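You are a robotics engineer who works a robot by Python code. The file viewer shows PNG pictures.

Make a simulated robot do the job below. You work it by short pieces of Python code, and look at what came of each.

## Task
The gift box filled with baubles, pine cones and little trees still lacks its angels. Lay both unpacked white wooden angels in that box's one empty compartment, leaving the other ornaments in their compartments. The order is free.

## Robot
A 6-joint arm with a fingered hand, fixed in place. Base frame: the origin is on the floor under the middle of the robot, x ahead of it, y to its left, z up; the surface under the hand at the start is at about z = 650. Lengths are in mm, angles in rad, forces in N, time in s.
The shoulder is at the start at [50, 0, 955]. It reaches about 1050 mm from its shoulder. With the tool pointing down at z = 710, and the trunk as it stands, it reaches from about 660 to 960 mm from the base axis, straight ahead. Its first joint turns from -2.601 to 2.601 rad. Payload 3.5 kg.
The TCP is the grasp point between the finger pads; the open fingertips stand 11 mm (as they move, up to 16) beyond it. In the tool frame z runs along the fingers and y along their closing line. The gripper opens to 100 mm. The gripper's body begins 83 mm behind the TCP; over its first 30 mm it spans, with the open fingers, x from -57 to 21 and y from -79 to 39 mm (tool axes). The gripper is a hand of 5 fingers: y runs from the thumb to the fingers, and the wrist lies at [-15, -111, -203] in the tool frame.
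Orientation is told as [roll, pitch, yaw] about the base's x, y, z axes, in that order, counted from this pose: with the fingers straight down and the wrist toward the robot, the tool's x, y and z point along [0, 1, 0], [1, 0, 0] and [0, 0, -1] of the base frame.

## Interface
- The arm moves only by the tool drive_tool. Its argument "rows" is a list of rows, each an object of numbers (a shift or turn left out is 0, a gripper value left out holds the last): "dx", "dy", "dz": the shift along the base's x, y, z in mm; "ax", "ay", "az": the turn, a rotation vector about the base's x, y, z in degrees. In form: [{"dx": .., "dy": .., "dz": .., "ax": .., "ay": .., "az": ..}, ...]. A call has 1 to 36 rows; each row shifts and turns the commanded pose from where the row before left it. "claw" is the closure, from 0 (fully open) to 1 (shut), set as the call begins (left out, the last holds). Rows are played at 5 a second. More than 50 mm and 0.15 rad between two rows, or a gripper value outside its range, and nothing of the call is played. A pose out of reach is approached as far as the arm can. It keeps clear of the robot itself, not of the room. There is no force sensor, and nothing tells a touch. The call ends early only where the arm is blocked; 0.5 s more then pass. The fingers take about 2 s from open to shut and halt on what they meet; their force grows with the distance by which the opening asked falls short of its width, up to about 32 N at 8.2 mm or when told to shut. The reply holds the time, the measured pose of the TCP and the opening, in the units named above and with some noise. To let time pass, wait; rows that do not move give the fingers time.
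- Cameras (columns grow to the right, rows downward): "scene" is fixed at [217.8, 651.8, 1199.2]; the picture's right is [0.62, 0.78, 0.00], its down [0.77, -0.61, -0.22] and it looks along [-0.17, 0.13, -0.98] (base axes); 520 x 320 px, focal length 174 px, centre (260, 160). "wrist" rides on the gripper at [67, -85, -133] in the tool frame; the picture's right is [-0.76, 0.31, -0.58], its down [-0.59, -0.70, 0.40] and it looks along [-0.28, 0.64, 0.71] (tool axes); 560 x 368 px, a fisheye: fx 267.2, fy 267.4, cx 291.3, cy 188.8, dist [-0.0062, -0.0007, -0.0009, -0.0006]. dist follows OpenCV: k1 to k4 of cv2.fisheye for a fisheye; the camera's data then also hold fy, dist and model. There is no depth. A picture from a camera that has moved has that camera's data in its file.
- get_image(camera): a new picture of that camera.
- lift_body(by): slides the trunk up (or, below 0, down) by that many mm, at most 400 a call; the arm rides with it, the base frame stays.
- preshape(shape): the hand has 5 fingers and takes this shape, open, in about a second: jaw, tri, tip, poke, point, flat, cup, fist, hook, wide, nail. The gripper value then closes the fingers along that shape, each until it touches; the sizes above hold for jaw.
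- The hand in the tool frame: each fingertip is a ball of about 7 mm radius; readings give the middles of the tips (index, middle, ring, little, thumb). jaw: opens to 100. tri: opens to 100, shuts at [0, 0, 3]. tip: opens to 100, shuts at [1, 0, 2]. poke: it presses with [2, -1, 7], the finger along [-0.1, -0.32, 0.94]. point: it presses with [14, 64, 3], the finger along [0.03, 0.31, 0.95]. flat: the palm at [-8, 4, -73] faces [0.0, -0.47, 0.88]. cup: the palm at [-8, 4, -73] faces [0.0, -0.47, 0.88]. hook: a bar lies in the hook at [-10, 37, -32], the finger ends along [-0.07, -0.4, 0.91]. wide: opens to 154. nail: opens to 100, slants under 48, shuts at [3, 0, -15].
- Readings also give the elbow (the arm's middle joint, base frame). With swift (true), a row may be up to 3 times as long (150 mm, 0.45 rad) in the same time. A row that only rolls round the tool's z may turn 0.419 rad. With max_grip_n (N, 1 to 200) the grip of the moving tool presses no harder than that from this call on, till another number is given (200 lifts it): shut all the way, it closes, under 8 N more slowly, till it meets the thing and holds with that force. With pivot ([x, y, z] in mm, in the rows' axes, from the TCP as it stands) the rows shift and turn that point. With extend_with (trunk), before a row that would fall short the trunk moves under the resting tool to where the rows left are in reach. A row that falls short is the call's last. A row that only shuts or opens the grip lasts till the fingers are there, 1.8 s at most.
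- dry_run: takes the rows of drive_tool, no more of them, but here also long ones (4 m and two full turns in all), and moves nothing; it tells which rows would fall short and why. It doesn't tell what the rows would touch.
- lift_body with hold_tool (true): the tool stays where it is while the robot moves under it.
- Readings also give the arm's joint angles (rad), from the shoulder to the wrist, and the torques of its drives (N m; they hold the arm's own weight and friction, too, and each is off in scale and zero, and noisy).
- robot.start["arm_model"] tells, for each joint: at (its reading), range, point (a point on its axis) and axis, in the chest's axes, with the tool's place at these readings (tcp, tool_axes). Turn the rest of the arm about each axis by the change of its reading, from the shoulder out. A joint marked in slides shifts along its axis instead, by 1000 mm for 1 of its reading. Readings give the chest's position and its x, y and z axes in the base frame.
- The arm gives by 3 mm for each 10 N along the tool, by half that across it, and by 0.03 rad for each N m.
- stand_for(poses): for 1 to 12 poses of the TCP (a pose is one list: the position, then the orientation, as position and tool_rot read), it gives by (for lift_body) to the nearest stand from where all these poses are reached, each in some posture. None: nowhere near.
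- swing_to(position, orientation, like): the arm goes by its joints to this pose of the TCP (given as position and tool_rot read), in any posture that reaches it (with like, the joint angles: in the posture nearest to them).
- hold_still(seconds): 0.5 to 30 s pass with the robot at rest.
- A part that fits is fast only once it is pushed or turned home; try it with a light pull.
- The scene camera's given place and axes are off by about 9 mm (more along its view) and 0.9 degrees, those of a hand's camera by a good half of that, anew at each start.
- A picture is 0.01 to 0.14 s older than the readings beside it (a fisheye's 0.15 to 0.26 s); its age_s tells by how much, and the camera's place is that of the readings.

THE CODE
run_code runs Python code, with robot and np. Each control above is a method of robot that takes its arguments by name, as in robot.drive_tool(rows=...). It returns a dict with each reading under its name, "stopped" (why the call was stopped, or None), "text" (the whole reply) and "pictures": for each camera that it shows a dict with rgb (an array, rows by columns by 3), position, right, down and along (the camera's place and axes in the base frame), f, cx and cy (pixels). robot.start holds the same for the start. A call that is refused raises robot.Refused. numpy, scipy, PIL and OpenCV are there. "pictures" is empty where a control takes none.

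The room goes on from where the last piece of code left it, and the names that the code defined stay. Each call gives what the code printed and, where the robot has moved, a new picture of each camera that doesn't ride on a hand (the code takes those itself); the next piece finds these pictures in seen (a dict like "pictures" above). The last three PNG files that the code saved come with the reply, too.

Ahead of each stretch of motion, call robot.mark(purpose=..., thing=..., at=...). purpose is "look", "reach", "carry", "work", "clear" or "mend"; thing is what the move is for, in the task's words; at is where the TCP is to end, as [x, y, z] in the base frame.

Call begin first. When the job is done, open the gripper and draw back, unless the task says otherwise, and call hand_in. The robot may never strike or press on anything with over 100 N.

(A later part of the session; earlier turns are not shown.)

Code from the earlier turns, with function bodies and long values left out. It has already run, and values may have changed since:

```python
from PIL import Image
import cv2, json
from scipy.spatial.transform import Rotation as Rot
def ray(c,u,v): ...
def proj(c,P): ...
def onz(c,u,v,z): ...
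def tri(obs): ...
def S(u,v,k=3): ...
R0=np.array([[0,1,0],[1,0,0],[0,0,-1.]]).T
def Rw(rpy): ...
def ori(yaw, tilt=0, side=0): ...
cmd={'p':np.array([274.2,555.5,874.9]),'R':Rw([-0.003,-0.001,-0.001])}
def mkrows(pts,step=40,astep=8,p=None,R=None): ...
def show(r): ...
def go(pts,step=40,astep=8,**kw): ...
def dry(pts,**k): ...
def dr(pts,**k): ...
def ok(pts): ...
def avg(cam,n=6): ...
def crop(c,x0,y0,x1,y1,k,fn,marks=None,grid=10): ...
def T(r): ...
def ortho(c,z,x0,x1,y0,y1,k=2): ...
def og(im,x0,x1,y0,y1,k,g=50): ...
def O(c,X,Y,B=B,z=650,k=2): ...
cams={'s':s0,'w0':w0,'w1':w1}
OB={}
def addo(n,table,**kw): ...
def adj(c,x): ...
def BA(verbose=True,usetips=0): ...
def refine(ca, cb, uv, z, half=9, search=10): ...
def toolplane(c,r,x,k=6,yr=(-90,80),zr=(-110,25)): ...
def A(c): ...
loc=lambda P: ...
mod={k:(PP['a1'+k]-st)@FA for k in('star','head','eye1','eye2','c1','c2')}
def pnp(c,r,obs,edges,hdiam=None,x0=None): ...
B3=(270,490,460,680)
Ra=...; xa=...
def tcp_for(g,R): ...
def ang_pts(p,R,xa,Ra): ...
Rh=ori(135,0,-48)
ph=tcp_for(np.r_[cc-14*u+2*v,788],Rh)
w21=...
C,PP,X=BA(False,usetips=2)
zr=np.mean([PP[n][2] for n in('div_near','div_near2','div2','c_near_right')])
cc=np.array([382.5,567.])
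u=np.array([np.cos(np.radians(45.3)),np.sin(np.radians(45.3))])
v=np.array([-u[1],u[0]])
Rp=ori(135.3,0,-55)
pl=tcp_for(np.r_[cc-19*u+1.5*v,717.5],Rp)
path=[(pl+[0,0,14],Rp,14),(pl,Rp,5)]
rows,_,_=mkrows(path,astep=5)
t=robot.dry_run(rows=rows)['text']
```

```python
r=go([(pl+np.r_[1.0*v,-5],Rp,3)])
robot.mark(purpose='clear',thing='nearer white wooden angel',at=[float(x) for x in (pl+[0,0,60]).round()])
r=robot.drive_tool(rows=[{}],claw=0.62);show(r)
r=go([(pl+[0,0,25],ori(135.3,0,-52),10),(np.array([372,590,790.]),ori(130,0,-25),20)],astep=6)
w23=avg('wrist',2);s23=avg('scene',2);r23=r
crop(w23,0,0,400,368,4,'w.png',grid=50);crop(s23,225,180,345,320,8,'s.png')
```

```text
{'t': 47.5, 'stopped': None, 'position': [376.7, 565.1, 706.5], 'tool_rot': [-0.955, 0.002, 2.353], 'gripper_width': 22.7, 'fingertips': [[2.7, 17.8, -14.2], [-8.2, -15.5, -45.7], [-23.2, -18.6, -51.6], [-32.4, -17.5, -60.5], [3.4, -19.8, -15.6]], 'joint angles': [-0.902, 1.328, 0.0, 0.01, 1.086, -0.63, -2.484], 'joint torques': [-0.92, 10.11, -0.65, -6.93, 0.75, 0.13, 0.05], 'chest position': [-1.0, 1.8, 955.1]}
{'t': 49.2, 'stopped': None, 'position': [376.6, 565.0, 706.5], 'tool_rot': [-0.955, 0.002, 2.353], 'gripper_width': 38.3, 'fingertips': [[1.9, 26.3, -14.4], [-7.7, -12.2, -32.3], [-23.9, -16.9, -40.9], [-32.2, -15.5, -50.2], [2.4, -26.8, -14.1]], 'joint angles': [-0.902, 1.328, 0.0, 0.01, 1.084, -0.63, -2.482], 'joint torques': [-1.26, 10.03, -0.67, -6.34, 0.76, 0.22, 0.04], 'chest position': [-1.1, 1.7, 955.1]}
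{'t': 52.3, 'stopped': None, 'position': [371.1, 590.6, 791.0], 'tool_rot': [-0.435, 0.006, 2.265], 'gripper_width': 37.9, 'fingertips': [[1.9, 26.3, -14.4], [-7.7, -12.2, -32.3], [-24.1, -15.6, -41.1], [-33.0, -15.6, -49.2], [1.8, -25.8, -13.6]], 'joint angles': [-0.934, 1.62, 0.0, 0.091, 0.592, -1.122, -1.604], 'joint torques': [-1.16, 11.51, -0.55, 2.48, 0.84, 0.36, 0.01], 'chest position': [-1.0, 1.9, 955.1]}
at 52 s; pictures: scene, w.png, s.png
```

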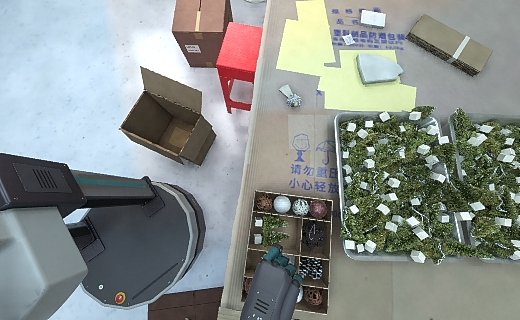

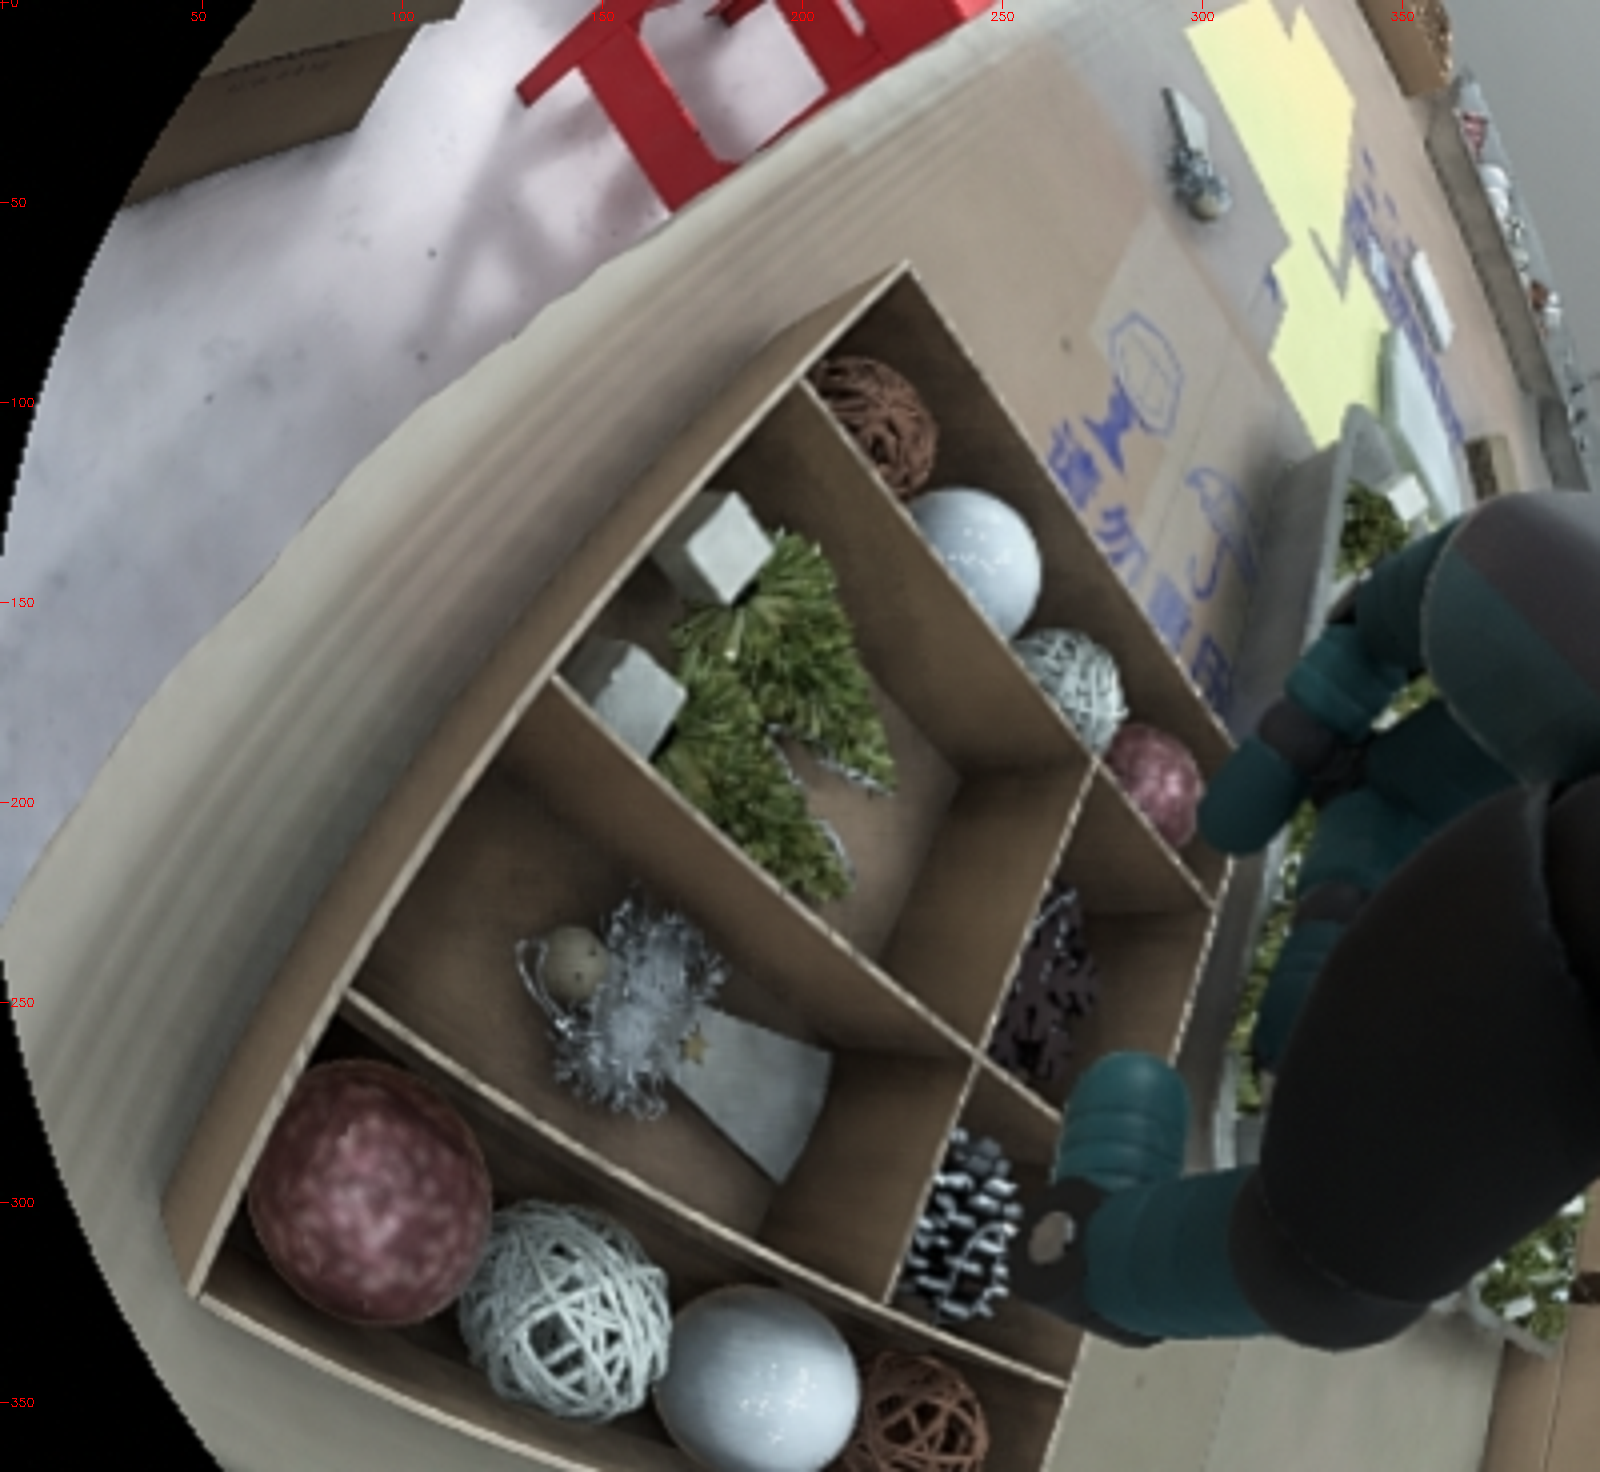

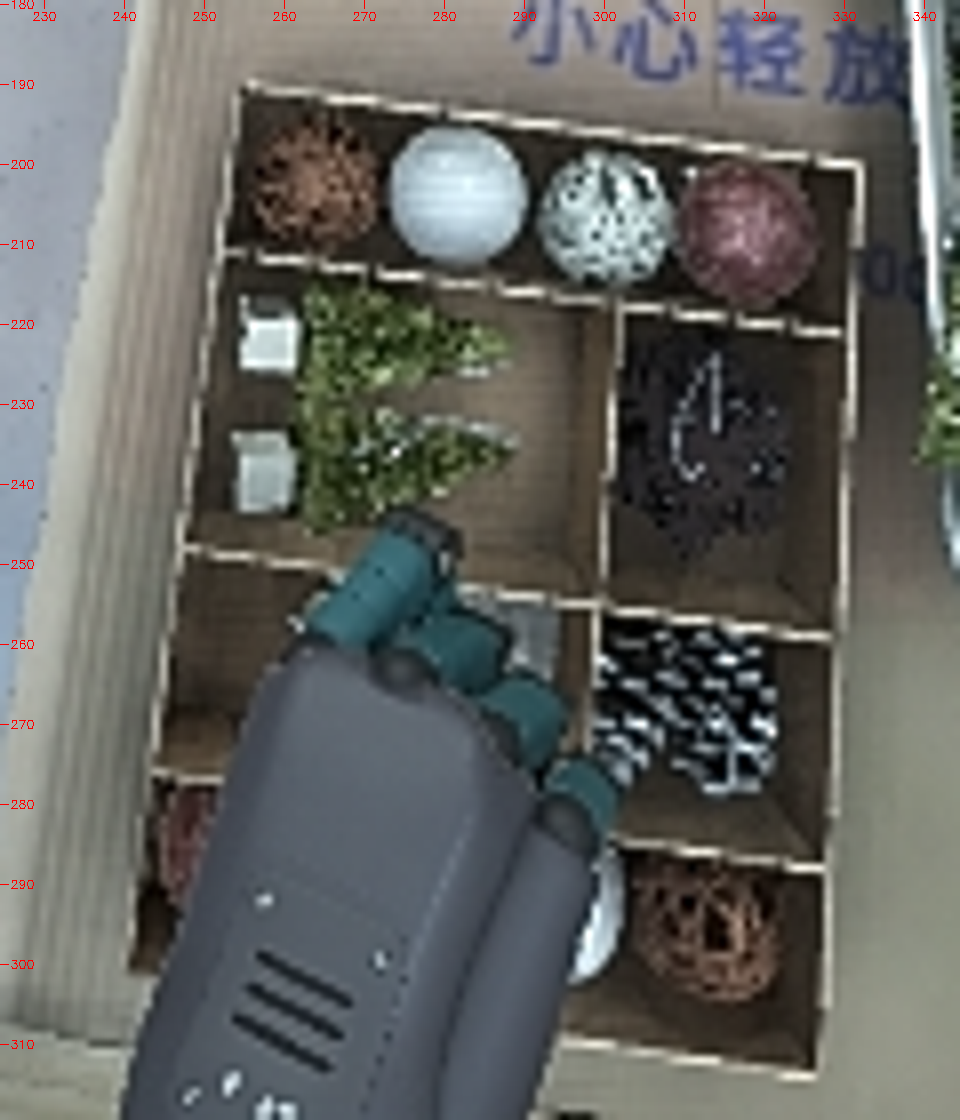

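```python
c=A(w23);print('angel1 head',onz(c,143,240.5,662),'star',onz(c,173,261.5,661))
g2=np.array([5.5,940.8,660.]);via=(np.array([200,780,800.]),ori(105,3,0))
for dzT in(0,70,110,130):
    for t in(4,5,6,7,8,9,10,11):
        R=ori(82.5,t);p2=tcp_for(g2+[0,0,dzT],R)
        s=ok([via,(p2+[0,0,35],R),(p2,R)])
        if s=='ok': print('trunk',-dzT,'tilt',t,p2.round(1));break
for dzT in(0,110):
  for yaw,sd,uu in((135.3,40,12),(135.3,25,5),(-44.7,40,-12),(-44.7,30,-8)):
    R=ori(yaw,0,sd);p2=tcp_for(np.r_[cc+uu*u,713+dzT],R)
    print(dzT,yaw,sd,ok([(via[0]+[0,0,dzT],ori(80)),(p2+[0,0,65],R),(p2,R)]))
```

```text
angel1 head [367.05910816 559.92159196 662.        ] star [393.61589115 587.9611034  661.        ]
trunk 0 tilt 6 [  8.8 942.9 645.2]
trunk -70 tilt 4 [  8.7 942.4 715.1]
trunk -110 tilt 4 [  8.7 942.4 755.1]
trunk -130 tilt 4 [  8.7 942.4 775.1]
0 135.3 40 row 4, 5 (row 4: the arm would meet the robot's body; short by 68.0 mm and 0.279 rad; no cle
0 135.3 25 row 4, 5 (row 4: the arm would meet the robot's body; short by 64.0 mm and 0.244 rad; the la
0 -44.7 40 ok
0 -44.7 30 ok
110 135.3 40 row 4, 5 (row 4: the arm would meet the robot's body; short by 65.0 mm and 0.262 rad; no cle
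110 135.3 25 row 4, 5 (row 4: the arm would meet the robot's body; short by 68.0 mm and 0.262 rad; no cle
110 -44.7 40 ok
110 -44.7 30 ok
at 52 s; pictures: scene
```

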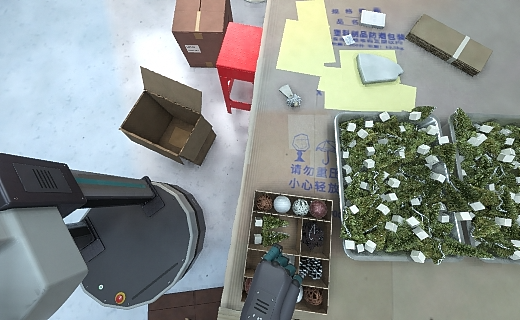

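```python
R2=ori(82.5,6);p2=tcp_for(g2,R2)
path=[((230,745,775),ori(112,2,-8),40),((60,905,715),ori(88,5,0),35),(p2+[0,-1,42],R2,20)]
rows,_,_=mkrows(path+[(p2,R2)]);t=robot.dry_run(rows=rows)['text'];print(len(rows),t)
if t.startswith('every'):
    robot.mark(purpose='reach',thing='farther white wooden angel',at=[float(x) for x in p2.round()])
    r=go(path)
    w24=avg('wrist',3);r24=r
    p,M=T(r);tips24=np.array(r['fingertips'])@M.T+p;print(tips24.round(1))
    crop(w24,220,150,420,350,6,'a.png',marks=proj(A(w24),tips24))
    B6=(-40,80,885,995);im=og(ortho(A(w24),657.5,*B6,k=8),*B6,8,10)
    for q in tips24[[0,4]]: cv2.circle(im,(int((q[0]-B6[0])*8),int((B6[3]-q[1])*8)),56,(255,0,255),1)
    Image.fromarray(im).save('b.png')
    Image.fromarray(og(ortho(C['w1'],657.5,*B6,k=8),*B6,8,10)).save('c.png')
```

```text
19 would fall short: row 19 (row 19: joint 3 at its end (1 is at the shoulder); short by 10.0 mm and 0.0 rad; the last pose is in reach with the trunk moved by -50.0 mm; with extend_with the robot looks for a place from which the rows are in reach)
fingertips at the last pose, as now bent (base frame): [[11.0, 966.0, 662.0], [16.0, 925.0, 677.0], [31.0, 919.0, 684.0], [40.0, 918.0, 692.0], [4.0, 915.0, 656.0]]
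at 52 s; pictures: scene
```

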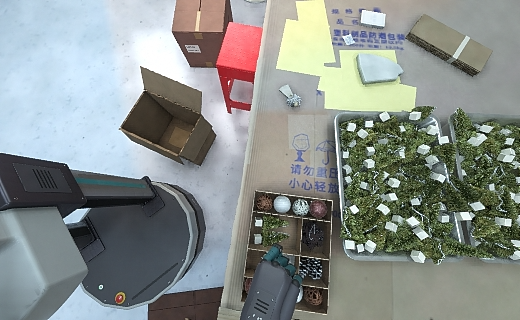

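```python
for t_ in(2,3,3.5,4,4.5,5,6):
    R2=ori(82.5,t_);p2=tcp_for(g2+[0,0,110],R2)
    path=[((230,745,795),ori(112,2,-8),40),(p2+[0,-1,42],R2,35)]
    rows,_,_=mkrows(path+[(p2,R2,4)]);print(t_,robot.dry_run(rows=rows)['text'][:120])
```

```text
2 would fall short: row 15 (row 15: joint 3 at its end (1 is at the shoulder); short by 6.0 mm and 0.017 rad; no clear pos
3 every row is in reach
fingertips at the last pose, as now bent (base frame): [[11.0, 966.0, 770.0], [16.0, 926.0, 787.0]
3.5 every row is in reach
fingertips at the last pose, as now bent (base frame): [[11.0, 966.0, 771.0], [16.0, 926.0, 787.0]
4 every row is in reach
fingertips at the last pose, as now bent (base frame): [[11.0, 966.0, 771.0], [16.0, 926.0, 787.0]
4.5 every row is in reach
fingertips at the last pose, as now bent (base frame): [[11.0, 966.0, 771.0], [16.0, 925.0, 787.0]
5 every row is in reach
fingertips at the last pose, as now bent (base frame): [[11.0, 967.0, 771.0], [15.0, 926.0, 787.0]
6 every row is in reach
fingertips at the last pose, as now bent (base frame): [[11.0, 966.0, 772.0], [15.0, 926.0, 787.0]
at 52 s; pictures: scene
```

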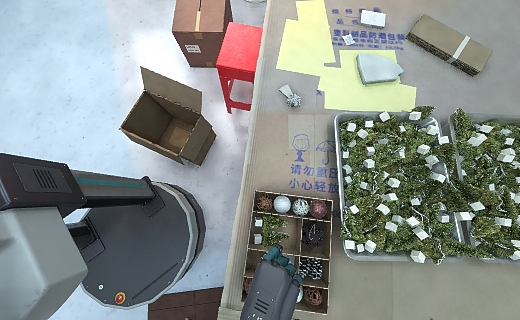

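```python
R2=ori(82.5,4.5);p2=tcp_for(g2,R2)
robot.mark(purpose='reach',thing='farther white wooden angel',at=[float(x) for x in p2.round()])
r=go([((230,745,795),ori(112,2,-8),40),(p2+[0,-1,150],R2,35)])
r=robot.lift_body(by=-110);show(r);cmd['p']=cmd['p']+[0,0,-110]
w24=avg('wrist',3);r24=r
p,M=T(r);tips24=np.array(r['fingertips'])@M.T+p;print(tips24.round(1))
crop(w24,220,150,420,350,6,'a.png',marks=proj(A(w24),tips24))
B6=(-40,80,885,995);im=og(ortho(A(w24),657.5,*B6,k=8),*B6,8,10)
for q in tips24[[0,4]]: cv2.circle(im,(int((q[0]-B6[0])*8),int((B6[3]-q[1])*8)),56,(255,0,255),1)
Image.fromarray(im).save('b.png')
Image.fromarray(og(ortho(C['w1'],657.5,*B6,k=8),*B6,8,10)).save('c.png')
```

```text
{'t': 56.2, 'stopped': None, 'position': [10.6, 938.1, 793.2], 'tool_rot': [0.003, -0.077, 1.443], 'gripper_width': 37.9, 'fingertips': [[1.9, 26.3, -14.4], [-7.7, -12.2, -32.3], [-24.1, -15.6, -41.1], [-33.0, -15.6, -49.2], [1.8, -25.8, -13.6]], 'joint angles': [-1.618, 1.613, 0.0, 0.33, -0.141, -0.901, 0.222], 'joint torques': [-0.88, 16.73, -0.76, 2.19, 0.02, 0.62, -0.02], 'chest position': [-2.0, 2.3, 955.4]}
{'t': 58.1, 'stopped': None, 'position': [10.9, 937.7, 684.8], 'tool_rot': [0.003, -0.077, 1.445], 'gripper_width': 37.9, 'fingertips': [[1.9, 26.3, -14.4], [-7.7, -12.2, -32.3], [-24.1, -15.6, -41.1], [-33.0, -15.6, -49.2], [1.8, -25.8, -13.6]], 'joint angles': [-1.618, 1.614, 0.0, 0.33, -0.141, -0.902, 0.222], 'joint torques': [-1.08, 16.27, -0.4, 2.1, 0.01, 0.68, 0.02], 'chest position': [-1.8, 3.0, 845.6]}
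[[ 12.2 962.8 701.2]
 [ 16.8 922.2 716. ]
 [ 32.6 916.1 724.5]
 [ 41.4 914.4 732.6]
 [  5.8 911.4 696.4]]
at 58 s; pictures: scene, a.png, b.png, c.png
```

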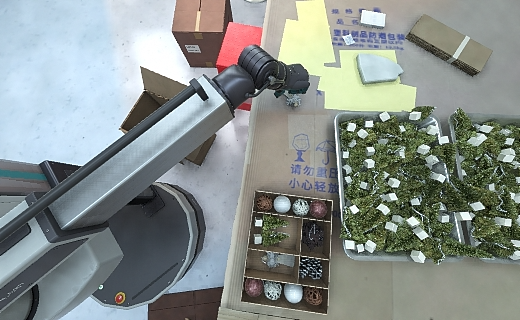

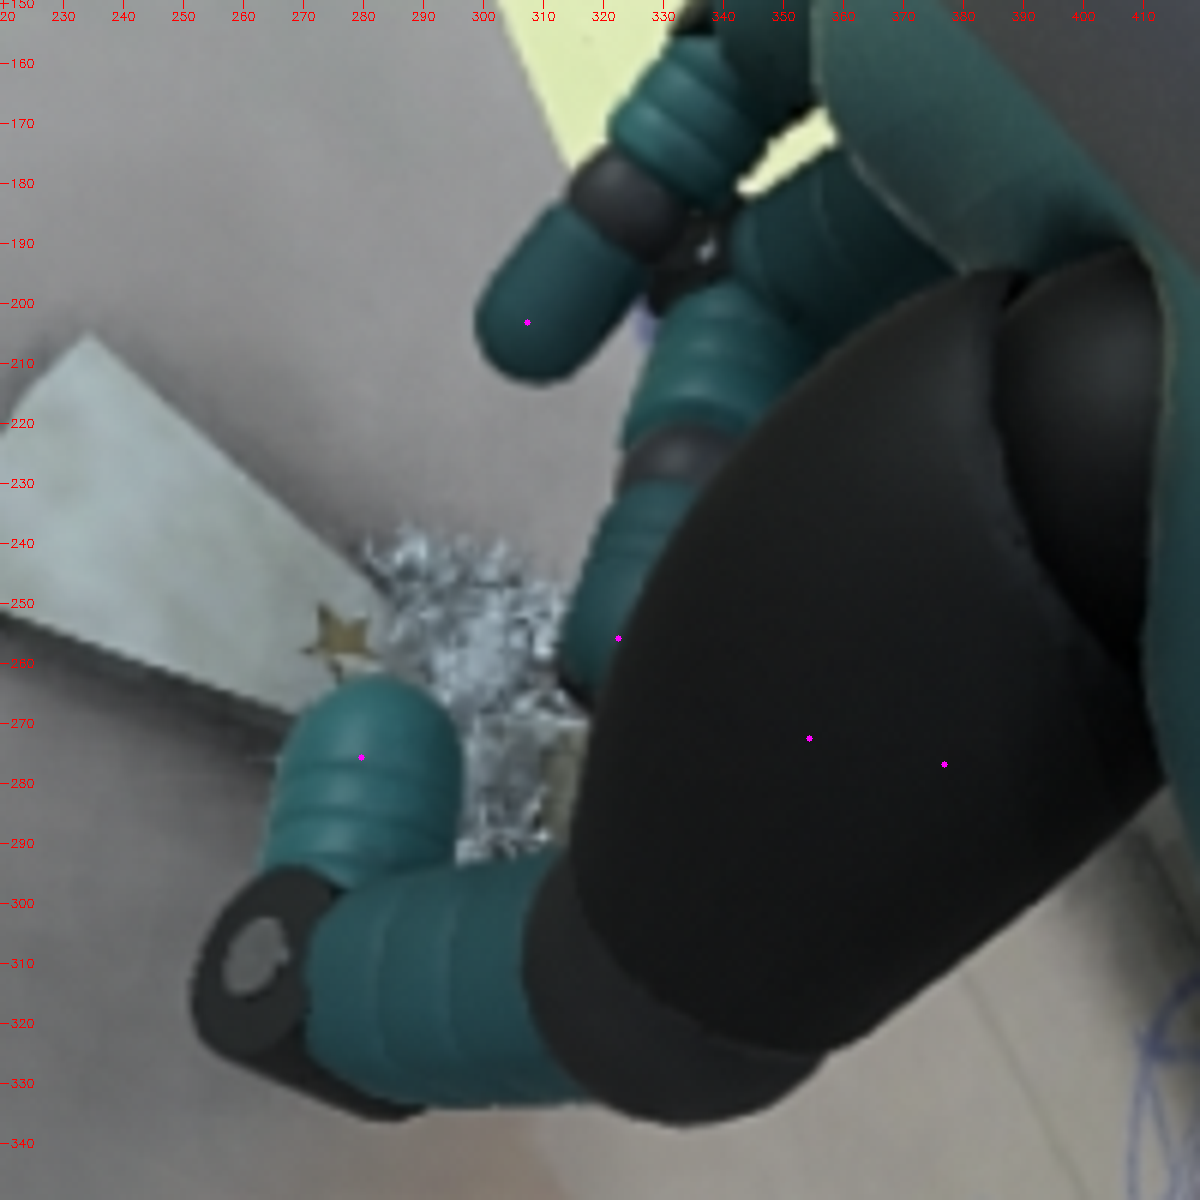

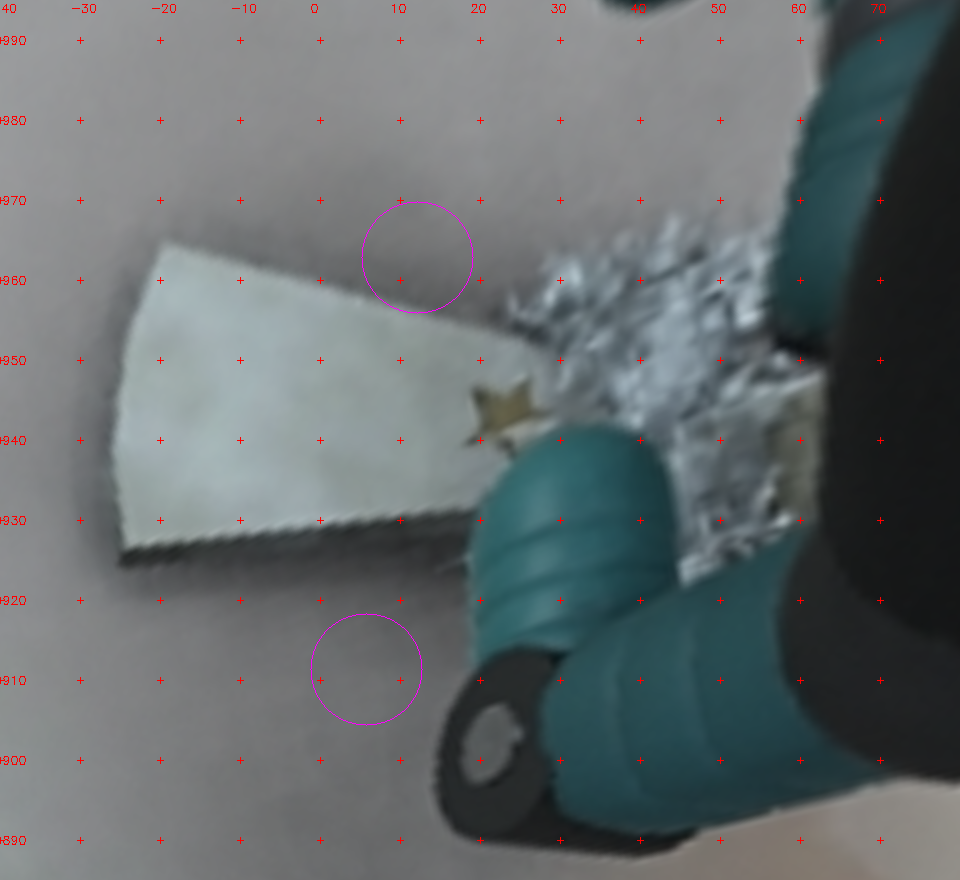

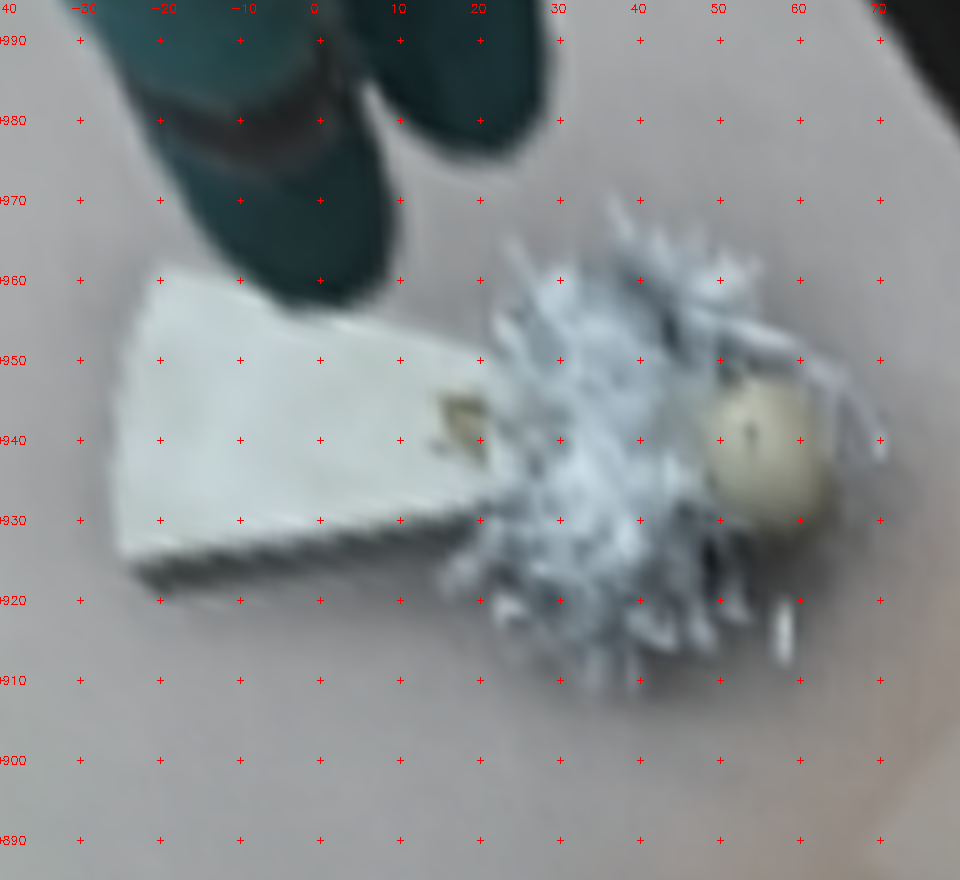

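```python
c=A(w24)
f=lambda c_,X_,Y_:O(c_,X_,Y_,B6,657.5,8)
for n,a_,b_ in(('star',(505,413),(465,427)),('c1',(162,242),(158,263)),('c2',(121,549),(120,556))):
    print(n,tri([(c,*f(c,*a_)),(C['w1'],*f(C['w1'],*b_))]),[onz(c,*f(c,*a_),z).round(1) for z in(656,659,662)])
for t_ in(5,5.5,6,6.5):
    R=ori(85,t_);p=tcp_for([4,941,660],R);W=p+(R.as_matrix()@R0)@np.array([-15,-111,-203]);print(t_,p.round(1),np.linalg.norm(W-[49.7,1.3,845.8]).round(1))
p,M=T(r24);print(np.linalg.norm(p+M@np.array([-15,-111,-203])-[49.7,1.3,845.8]))
```

```text
star (array([ 20.1, 939.6, 661.8]), [1.2, 1.2]) [array([ 24. , 944.2, 656. ]), array([ 22.3, 942.5, 659. ]), array([ 20.6, 940.8, 662. ])]
c1 (array([-20.2, 963.2, 657.9]), [1.1, 1.1]) [array([-19.3, 965.8, 656. ]), array([-20.2, 963.7, 659. ]), array([-21. , 961.6, 662. ])]
c2 (array([-25. , 926. , 657.5]), [0.4, 0.4]) [array([-24.5, 927.1, 656. ]), array([-25.3, 925.7, 659. ]), array([-26. , 924.3, 662. ])]
5 [  7.2 943.  645.1] 813.6
5.5 [  7.2 943.2 645.2] 812.1
6 [  7.2 943.3 645.2] 810.6
6.5 [  7.2 943.4 645.2] 809.1
810.7676629893976
at 58 s; pictures: none, as the robot has not moved
```

```python
R2=ori(83.8,5.7);p2=np.array([6.5,940.0,0])-(R2.as_matrix()@R0)@np.array([2.2,0.2,-14]);p2[2]=648.5;p2[0]-=1.8
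print(p2,np.linalg.norm(p2+(R2.as_matrix()@R0)@np.array([-15,-111,-203])-[49.7,1.3,845.8]))
r=go([(p2+[0,0,18],R2,10),(p2+[0,0,5],R2,7),(p2,R2,3)])
w25=avg('wrist',2);r25=r
p,M=T(r);tips25=np.array(r['fingertips'])@M.T+p;print(tips25.round(1))
crop(w25,200,150,400,350,6,'a.png',marks=proj(A(w25),tips25))
im=og(ortho(A(w25),659.5,*B6,k=8),*B6,8,10)
for q in tips25[[0,4]]: cv2.circle(im,(int((q[0]-B6[0])*8),int((B6[3]-q[1])*8)),56,(255,0,255),1)
Image.fromarray(im).save('b.png')
```

```text
[  7.01580961 940.94689788 648.5       ] 809.286821229462
{'t': 59.6, 'stopped': None, 'position': [8.4, 937.7, 648.4], 'tool_rot': [0.004, -0.095, 1.458], 'gripper_width': 37.9, 'fingertips': [[1.9, 26.3, -14.4], [-7.7, -12.2, -32.3], [-24.1, -15.6, -41.1], [-33.0, -15.6, -49.2], [1.8, -25.8, -13.6]], 'joint angles': [-1.618, 1.567, 0.0, 0.325, -0.136, -0.834, 0.215], 'joint torques': [-1.5, 16.19, -0.56, 0.73, -0.03, 0.66, 0.02], 'chest position': [-1.8, 3.0, 845.6]}
[[  9.4 962.6 665.2]
 [ 14.5 921.7 679.4]
 [ 30.3 915.7 687.7]
 [ 39.1 913.9 695.8]
 [  3.6 911.1 659.5]]
at 60 s; pictures: scene, a.png, b.png
```

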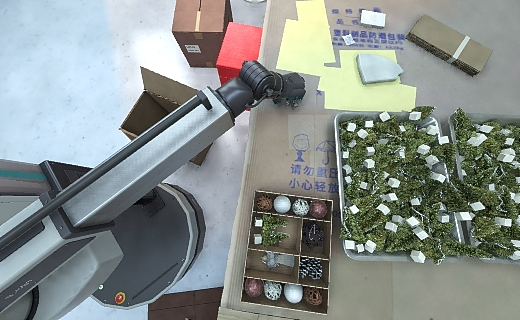

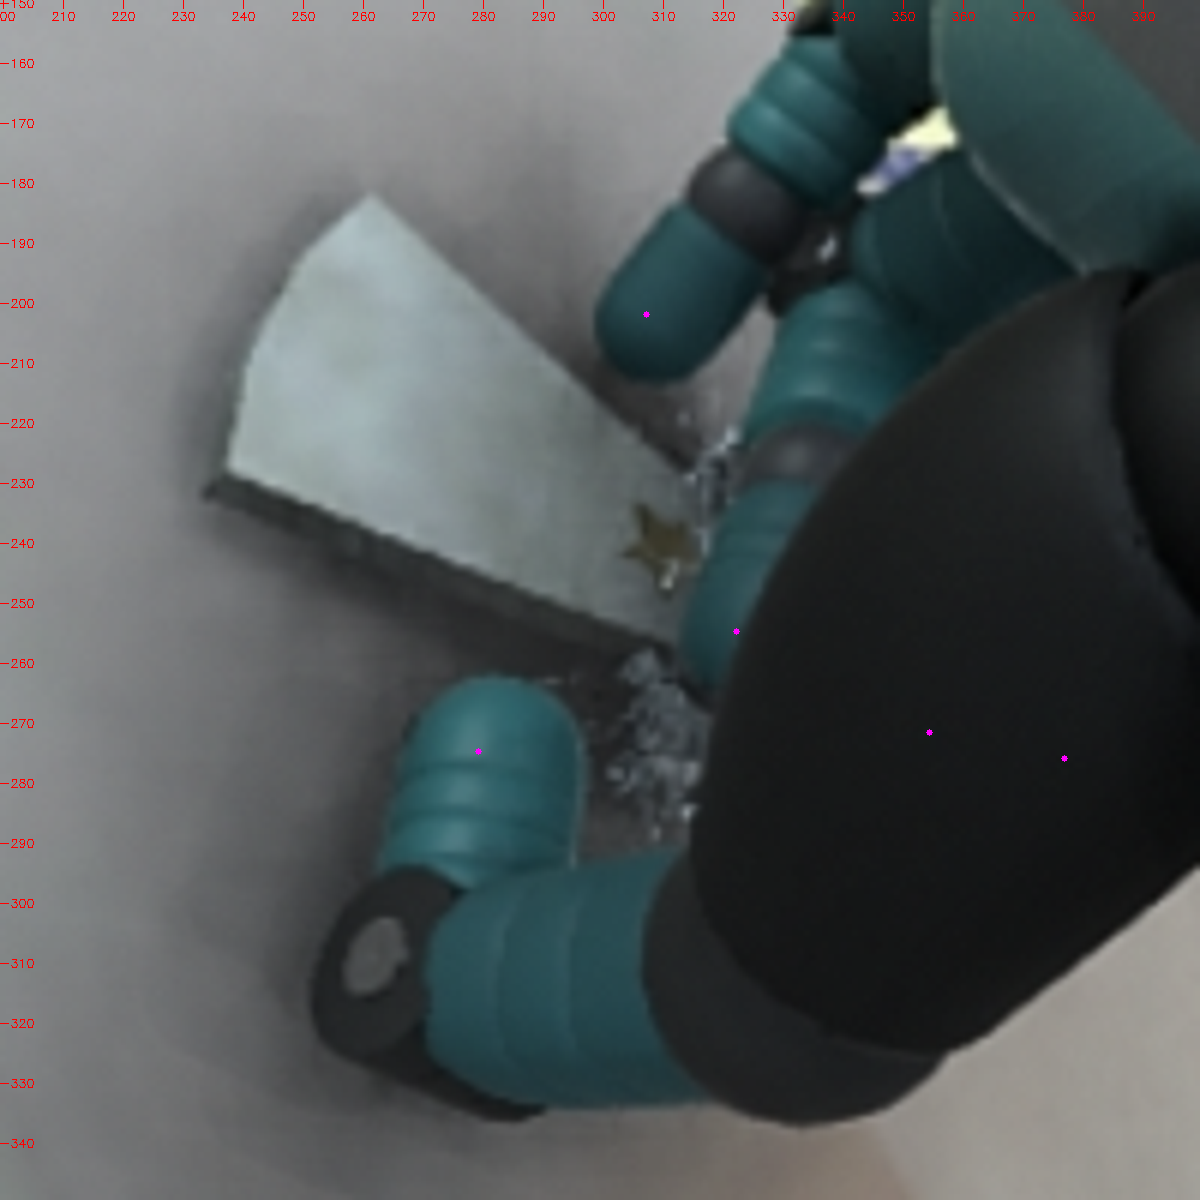

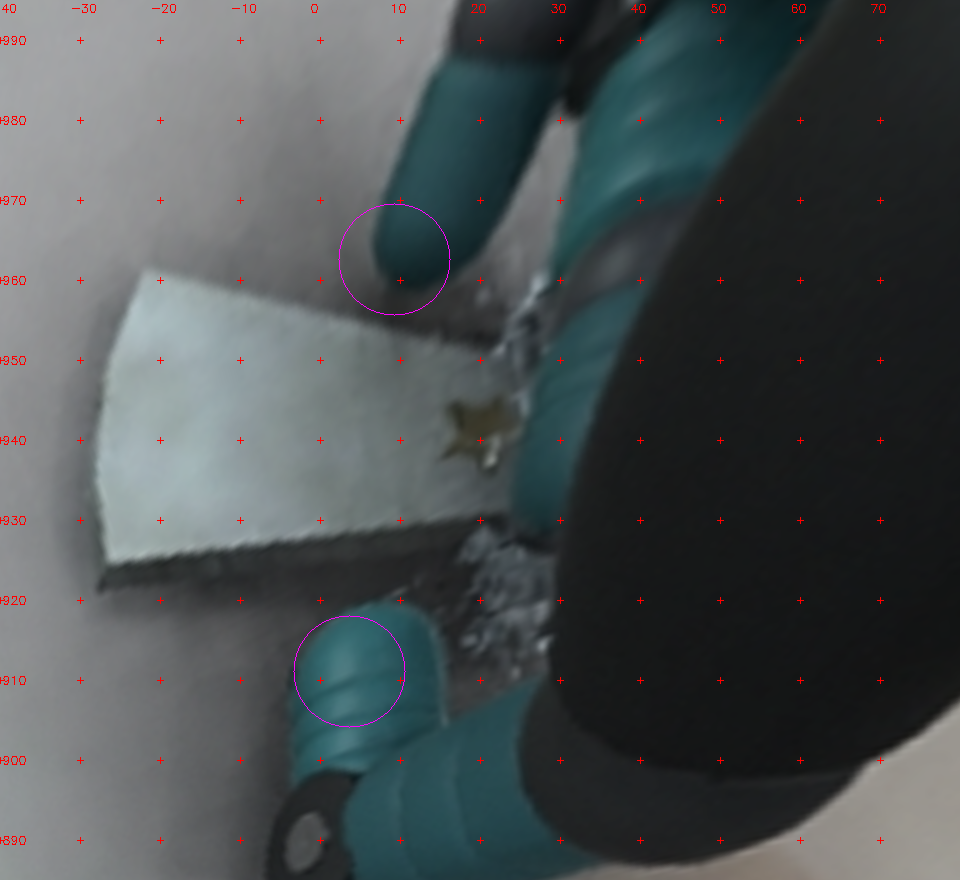

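```python
R2=ori(83.8,5.3);p2=p2+[0.3,3.0,-2.0]
r=go([(p2,R2,5)])
if r['joint torques'][1]>15.7:
    p2=p2+[0,0,-1.5];r=go([(p2,R2,5)])
r=robot.drive_tool(rows=[{}],claw=1.0,max_grip_n=5);show(r)
w26=robot.get_image(camera='wrist')['pictures']['wrist'];r26=r
p,M=T(r);tips26=np.array(r['fingertips'])@M.T+p;print(tips26.round(1))
crop(w26,200,150,400,350,6,'a.png',marks=proj(A(w26),tips26))
```

```text
{'t': 60.1, 'stopped': None, 'position': [8.9, 940.0, 647.2], 'tool_rot': [0.006, -0.093, 1.459], 'gripper_width': 37.9, 'fingertips': [[1.9, 26.3, -14.4], [-7.7, -12.2, -32.3], [-24.1, -15.6, -41.1], [-33.0, -15.6, -49.2], [1.6, -27.0, -14.0]], 'joint angles': [-1.618, 1.566, 0.0, 0.328, -0.136, -0.834, 0.215], 'joint torques': [-0.81, 15.33, -0.42, 1.16, -0.06, 0.47, -0.05], 'chest position': [-1.9, 2.8, 845.7]}
{'t': 61.6, 'stopped': None, 'position': [7.9, 939.4, 646.0], 'tool_rot': [0.007, -0.094, 1.46], 'gripper_width': 20.2, 'fingertips': [[3.3, 15.8, -15.7], [-7.5, -14.1, -37.7], [-23.4, -18.0, -46.2], [-32.0, -16.8, -54.8], [3.7, -19.8, -15.4]], 'joint angles': [-1.618, 1.566, 0.0, 0.328, -0.136, -0.833, 0.215], 'joint torques': [-1.09, 14.98, -0.38, 1.4, -0.03, 0.47, -0.07], 'chest position': [-1.8, 2.8, 845.6]}
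[[  6.3 953.9 663.1]
 [ 13.7 921.1 682.2]
 [ 29.  914.7 690.1]
 [ 37.7 914.1 698.8]
 [  2.  918.8 659.5]]
at 62 s; pictures: scene, a.png
```

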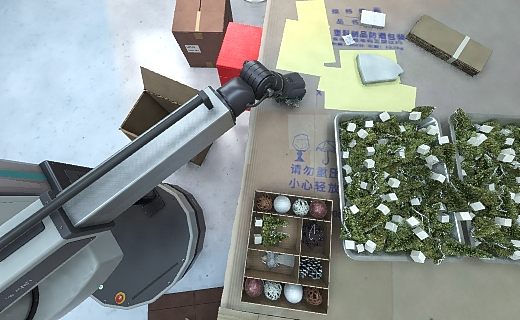

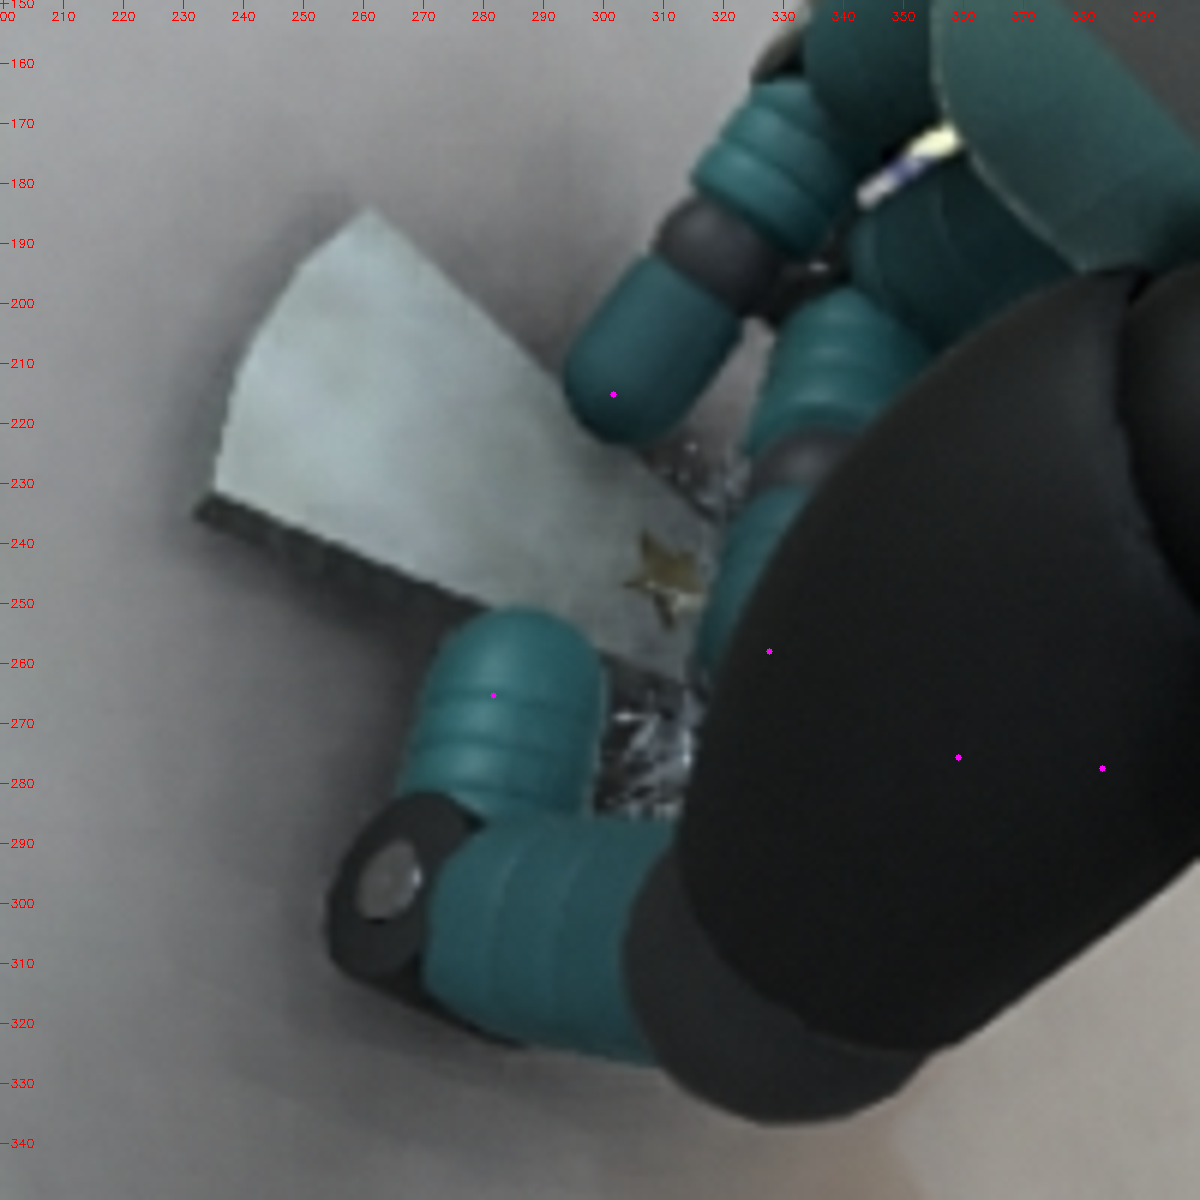

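```python
robot.mark(purpose='carry',thing='farther white wooden angel',at=[378,562,702])
r=go([(p2+[0,-2,31],R2,8)])
w27=robot.get_image(camera='wrist')['pictures']['wrist'];r27=r
crop(w27,200,150,400,350,6,'a.png')
r=robot.hold_still(seconds=1);show(r)
w28=robot.get_image(camera='wrist')['pictures']['wrist'];r28=r
crop(w28,200,150,400,350,6,'b.png')
```

```text
{'t': 62.9, 'stopped': None, 'position': [8.7, 937.7, 677.2], 'tool_rot': [0.004, -0.095, 1.459], 'gripper_width': 17.7, 'fingertips': [[4.5, 16.6, -14.1], [-8.0, -14.8, -45.3], [-22.5, -19.3, -51.9], [-32.2, -16.7, -60.0], [3.7, -17.4, -15.7]], 'joint angles': [-1.618, 1.604, 0.0, 0.326, -0.133, -0.871, 0.208], 'joint torques': [-1.23, 16.26, -0.47, 1.69, 0.0, 0.61, -0.02], 'chest position': [-1.8, 3.0, 845.6]}
{'t': 63.9, 'stopped': None, 'position': [8.7, 937.6, 676.9], 'tool_rot': [0.004, -0.095, 1.459], 'gripper_width': 17.7, 'fingertips': [[4.5, 16.6, -14.1], [-8.0, -14.8, -45.3], [-22.5, -19.3, -51.9], [-32.2, -16.7, -60.0], [3.7, -17.4, -15.7]], 'joint angles': [-1.618, 1.604, 0.0, 0.326, -0.133, -0.871, 0.208], 'joint torques': [-1.4, 16.32, -0.66, 1.35, -0.05, 0.63, 0.03], 'chest position': [-1.8, 3.0, 845.6]}
at 64 s; pictures: scene, a.png, b.png
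```

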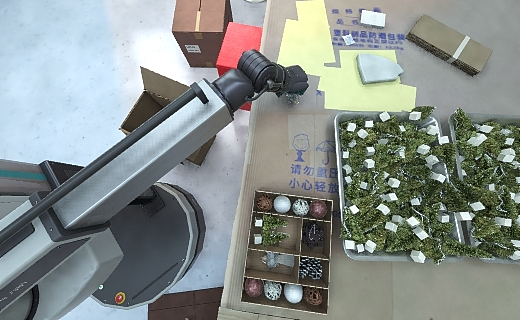

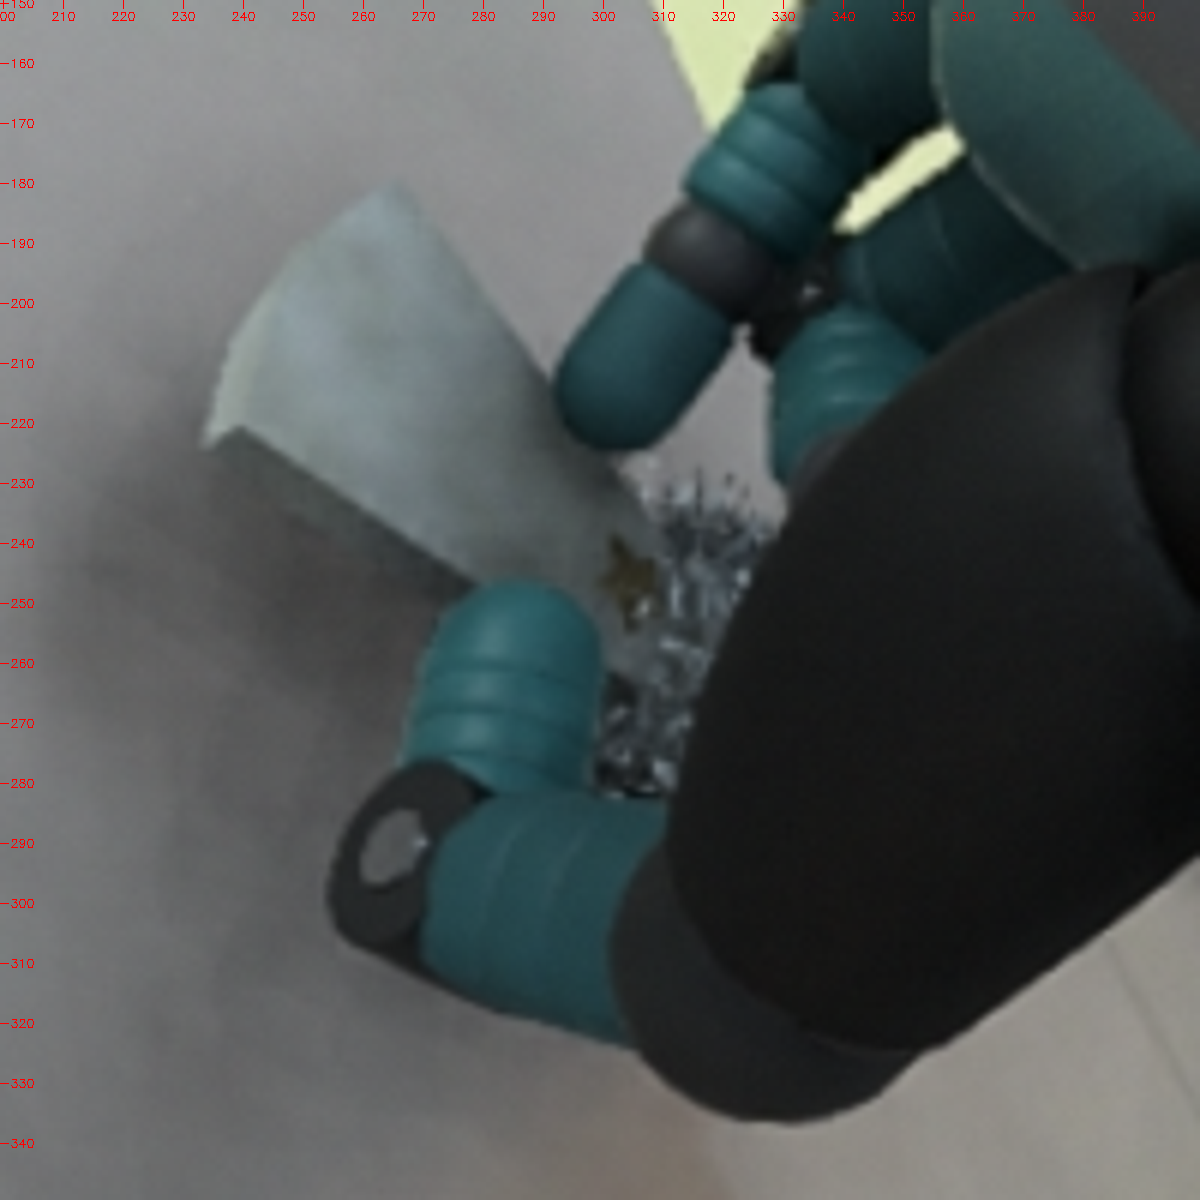

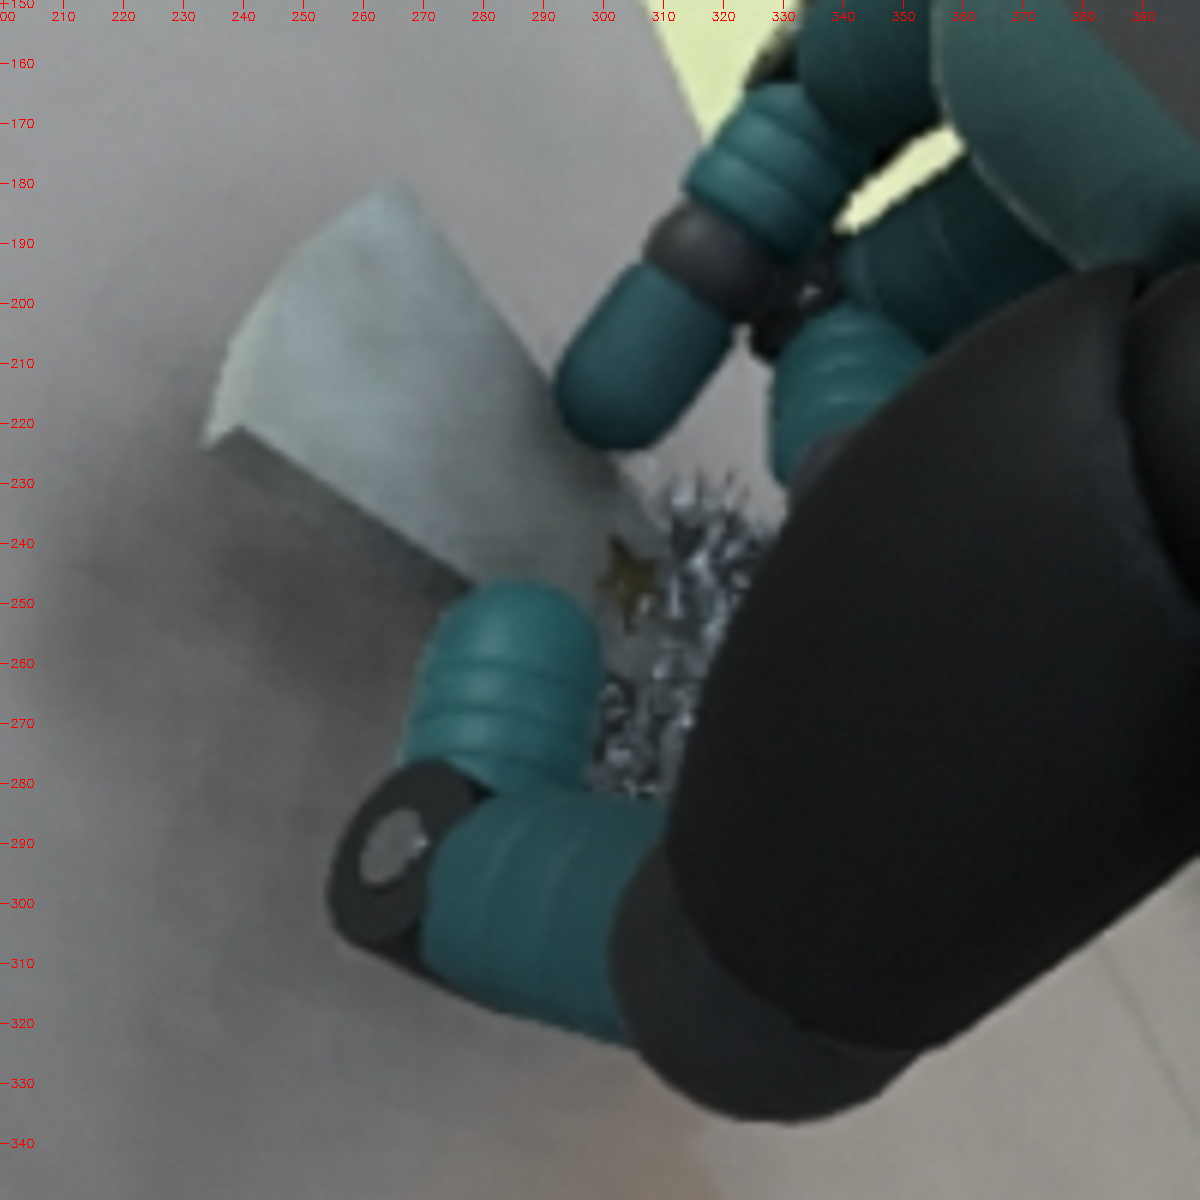

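```python
mod.update(h1=np.array([-44.3,19,-.4]),h2=np.array([-44.3,-19,-.4]),h2b=np.array([-44.3,-19,-6.4]),head=np.array([38.3,0,-3.3]))
Rb=Rot.from_matrix(np.array([[-1,0,0],[0,1,0],[0,0,-1.]]))
xb,Rb2=pnp(A(w28),r28,dict(star=(304.3,246.3),h1=(267,179.5),h2=(239.7,220.5),h2b=(233.7,224)),[(1,(291,213)),(1,(308,236)),(-1,(277,246))],x0=np.r_[-10,0,-8,(Rot.from_euler('y',20,degrees=True)*Rb).as_rotvec()])
print('tips in angel frame',((np.array(r28['fingertips'])[[0,4]]-xb[:3])@Rb2).round(1))
G=np.array([4,-0.5,-15.])
for sd in(30,35,40):
    R=ori(-44.7,0,sd);p=tcp_for(np.r_[cc-20*u,713],R);print(sd,p.round(1),ang_pts(p,R,xb,Rb2))
```

```text
cost 1.3 star(tool) [-12.5   3.4  -4.7] +- [0.5 0.8 1.1] axis [-0.99 -0.1   0.1 ] normal [-0.11  0.09 -0.99] head z [ 58.3 931.3 674.1]
tips in angel frame [[-19.2  10.5   8.7]
 [-15.  -23.2   7.2]]
30 [371.6 555.3 698. ] {'head': array([-5.800e+01,  5.000e-01,  6.708e+02]), 'star': array([-29.1,  -3.9, 695.8]), 'hem': array([ 10.5,  -8.5, 720.8])}
35 [372.5 556.2 698.4] {'head': array([-5.420e+01,  5.000e-01,  6.677e+02]), 'star': array([-27.6,  -3.9, 695.1]), 'hem': array([  9.7,  -8.5, 723.4])}
40 [373.4 557.1 698.9] {'head': array([-5.010e+01,  5.000e-01,  6.649e+02]), 'star': array([-26. ,  -3.9, 694.5]), 'hem': array([  8.7,  -8.5, 726. ])}
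at 64 s; pictures: none, as the robot has not moved
```

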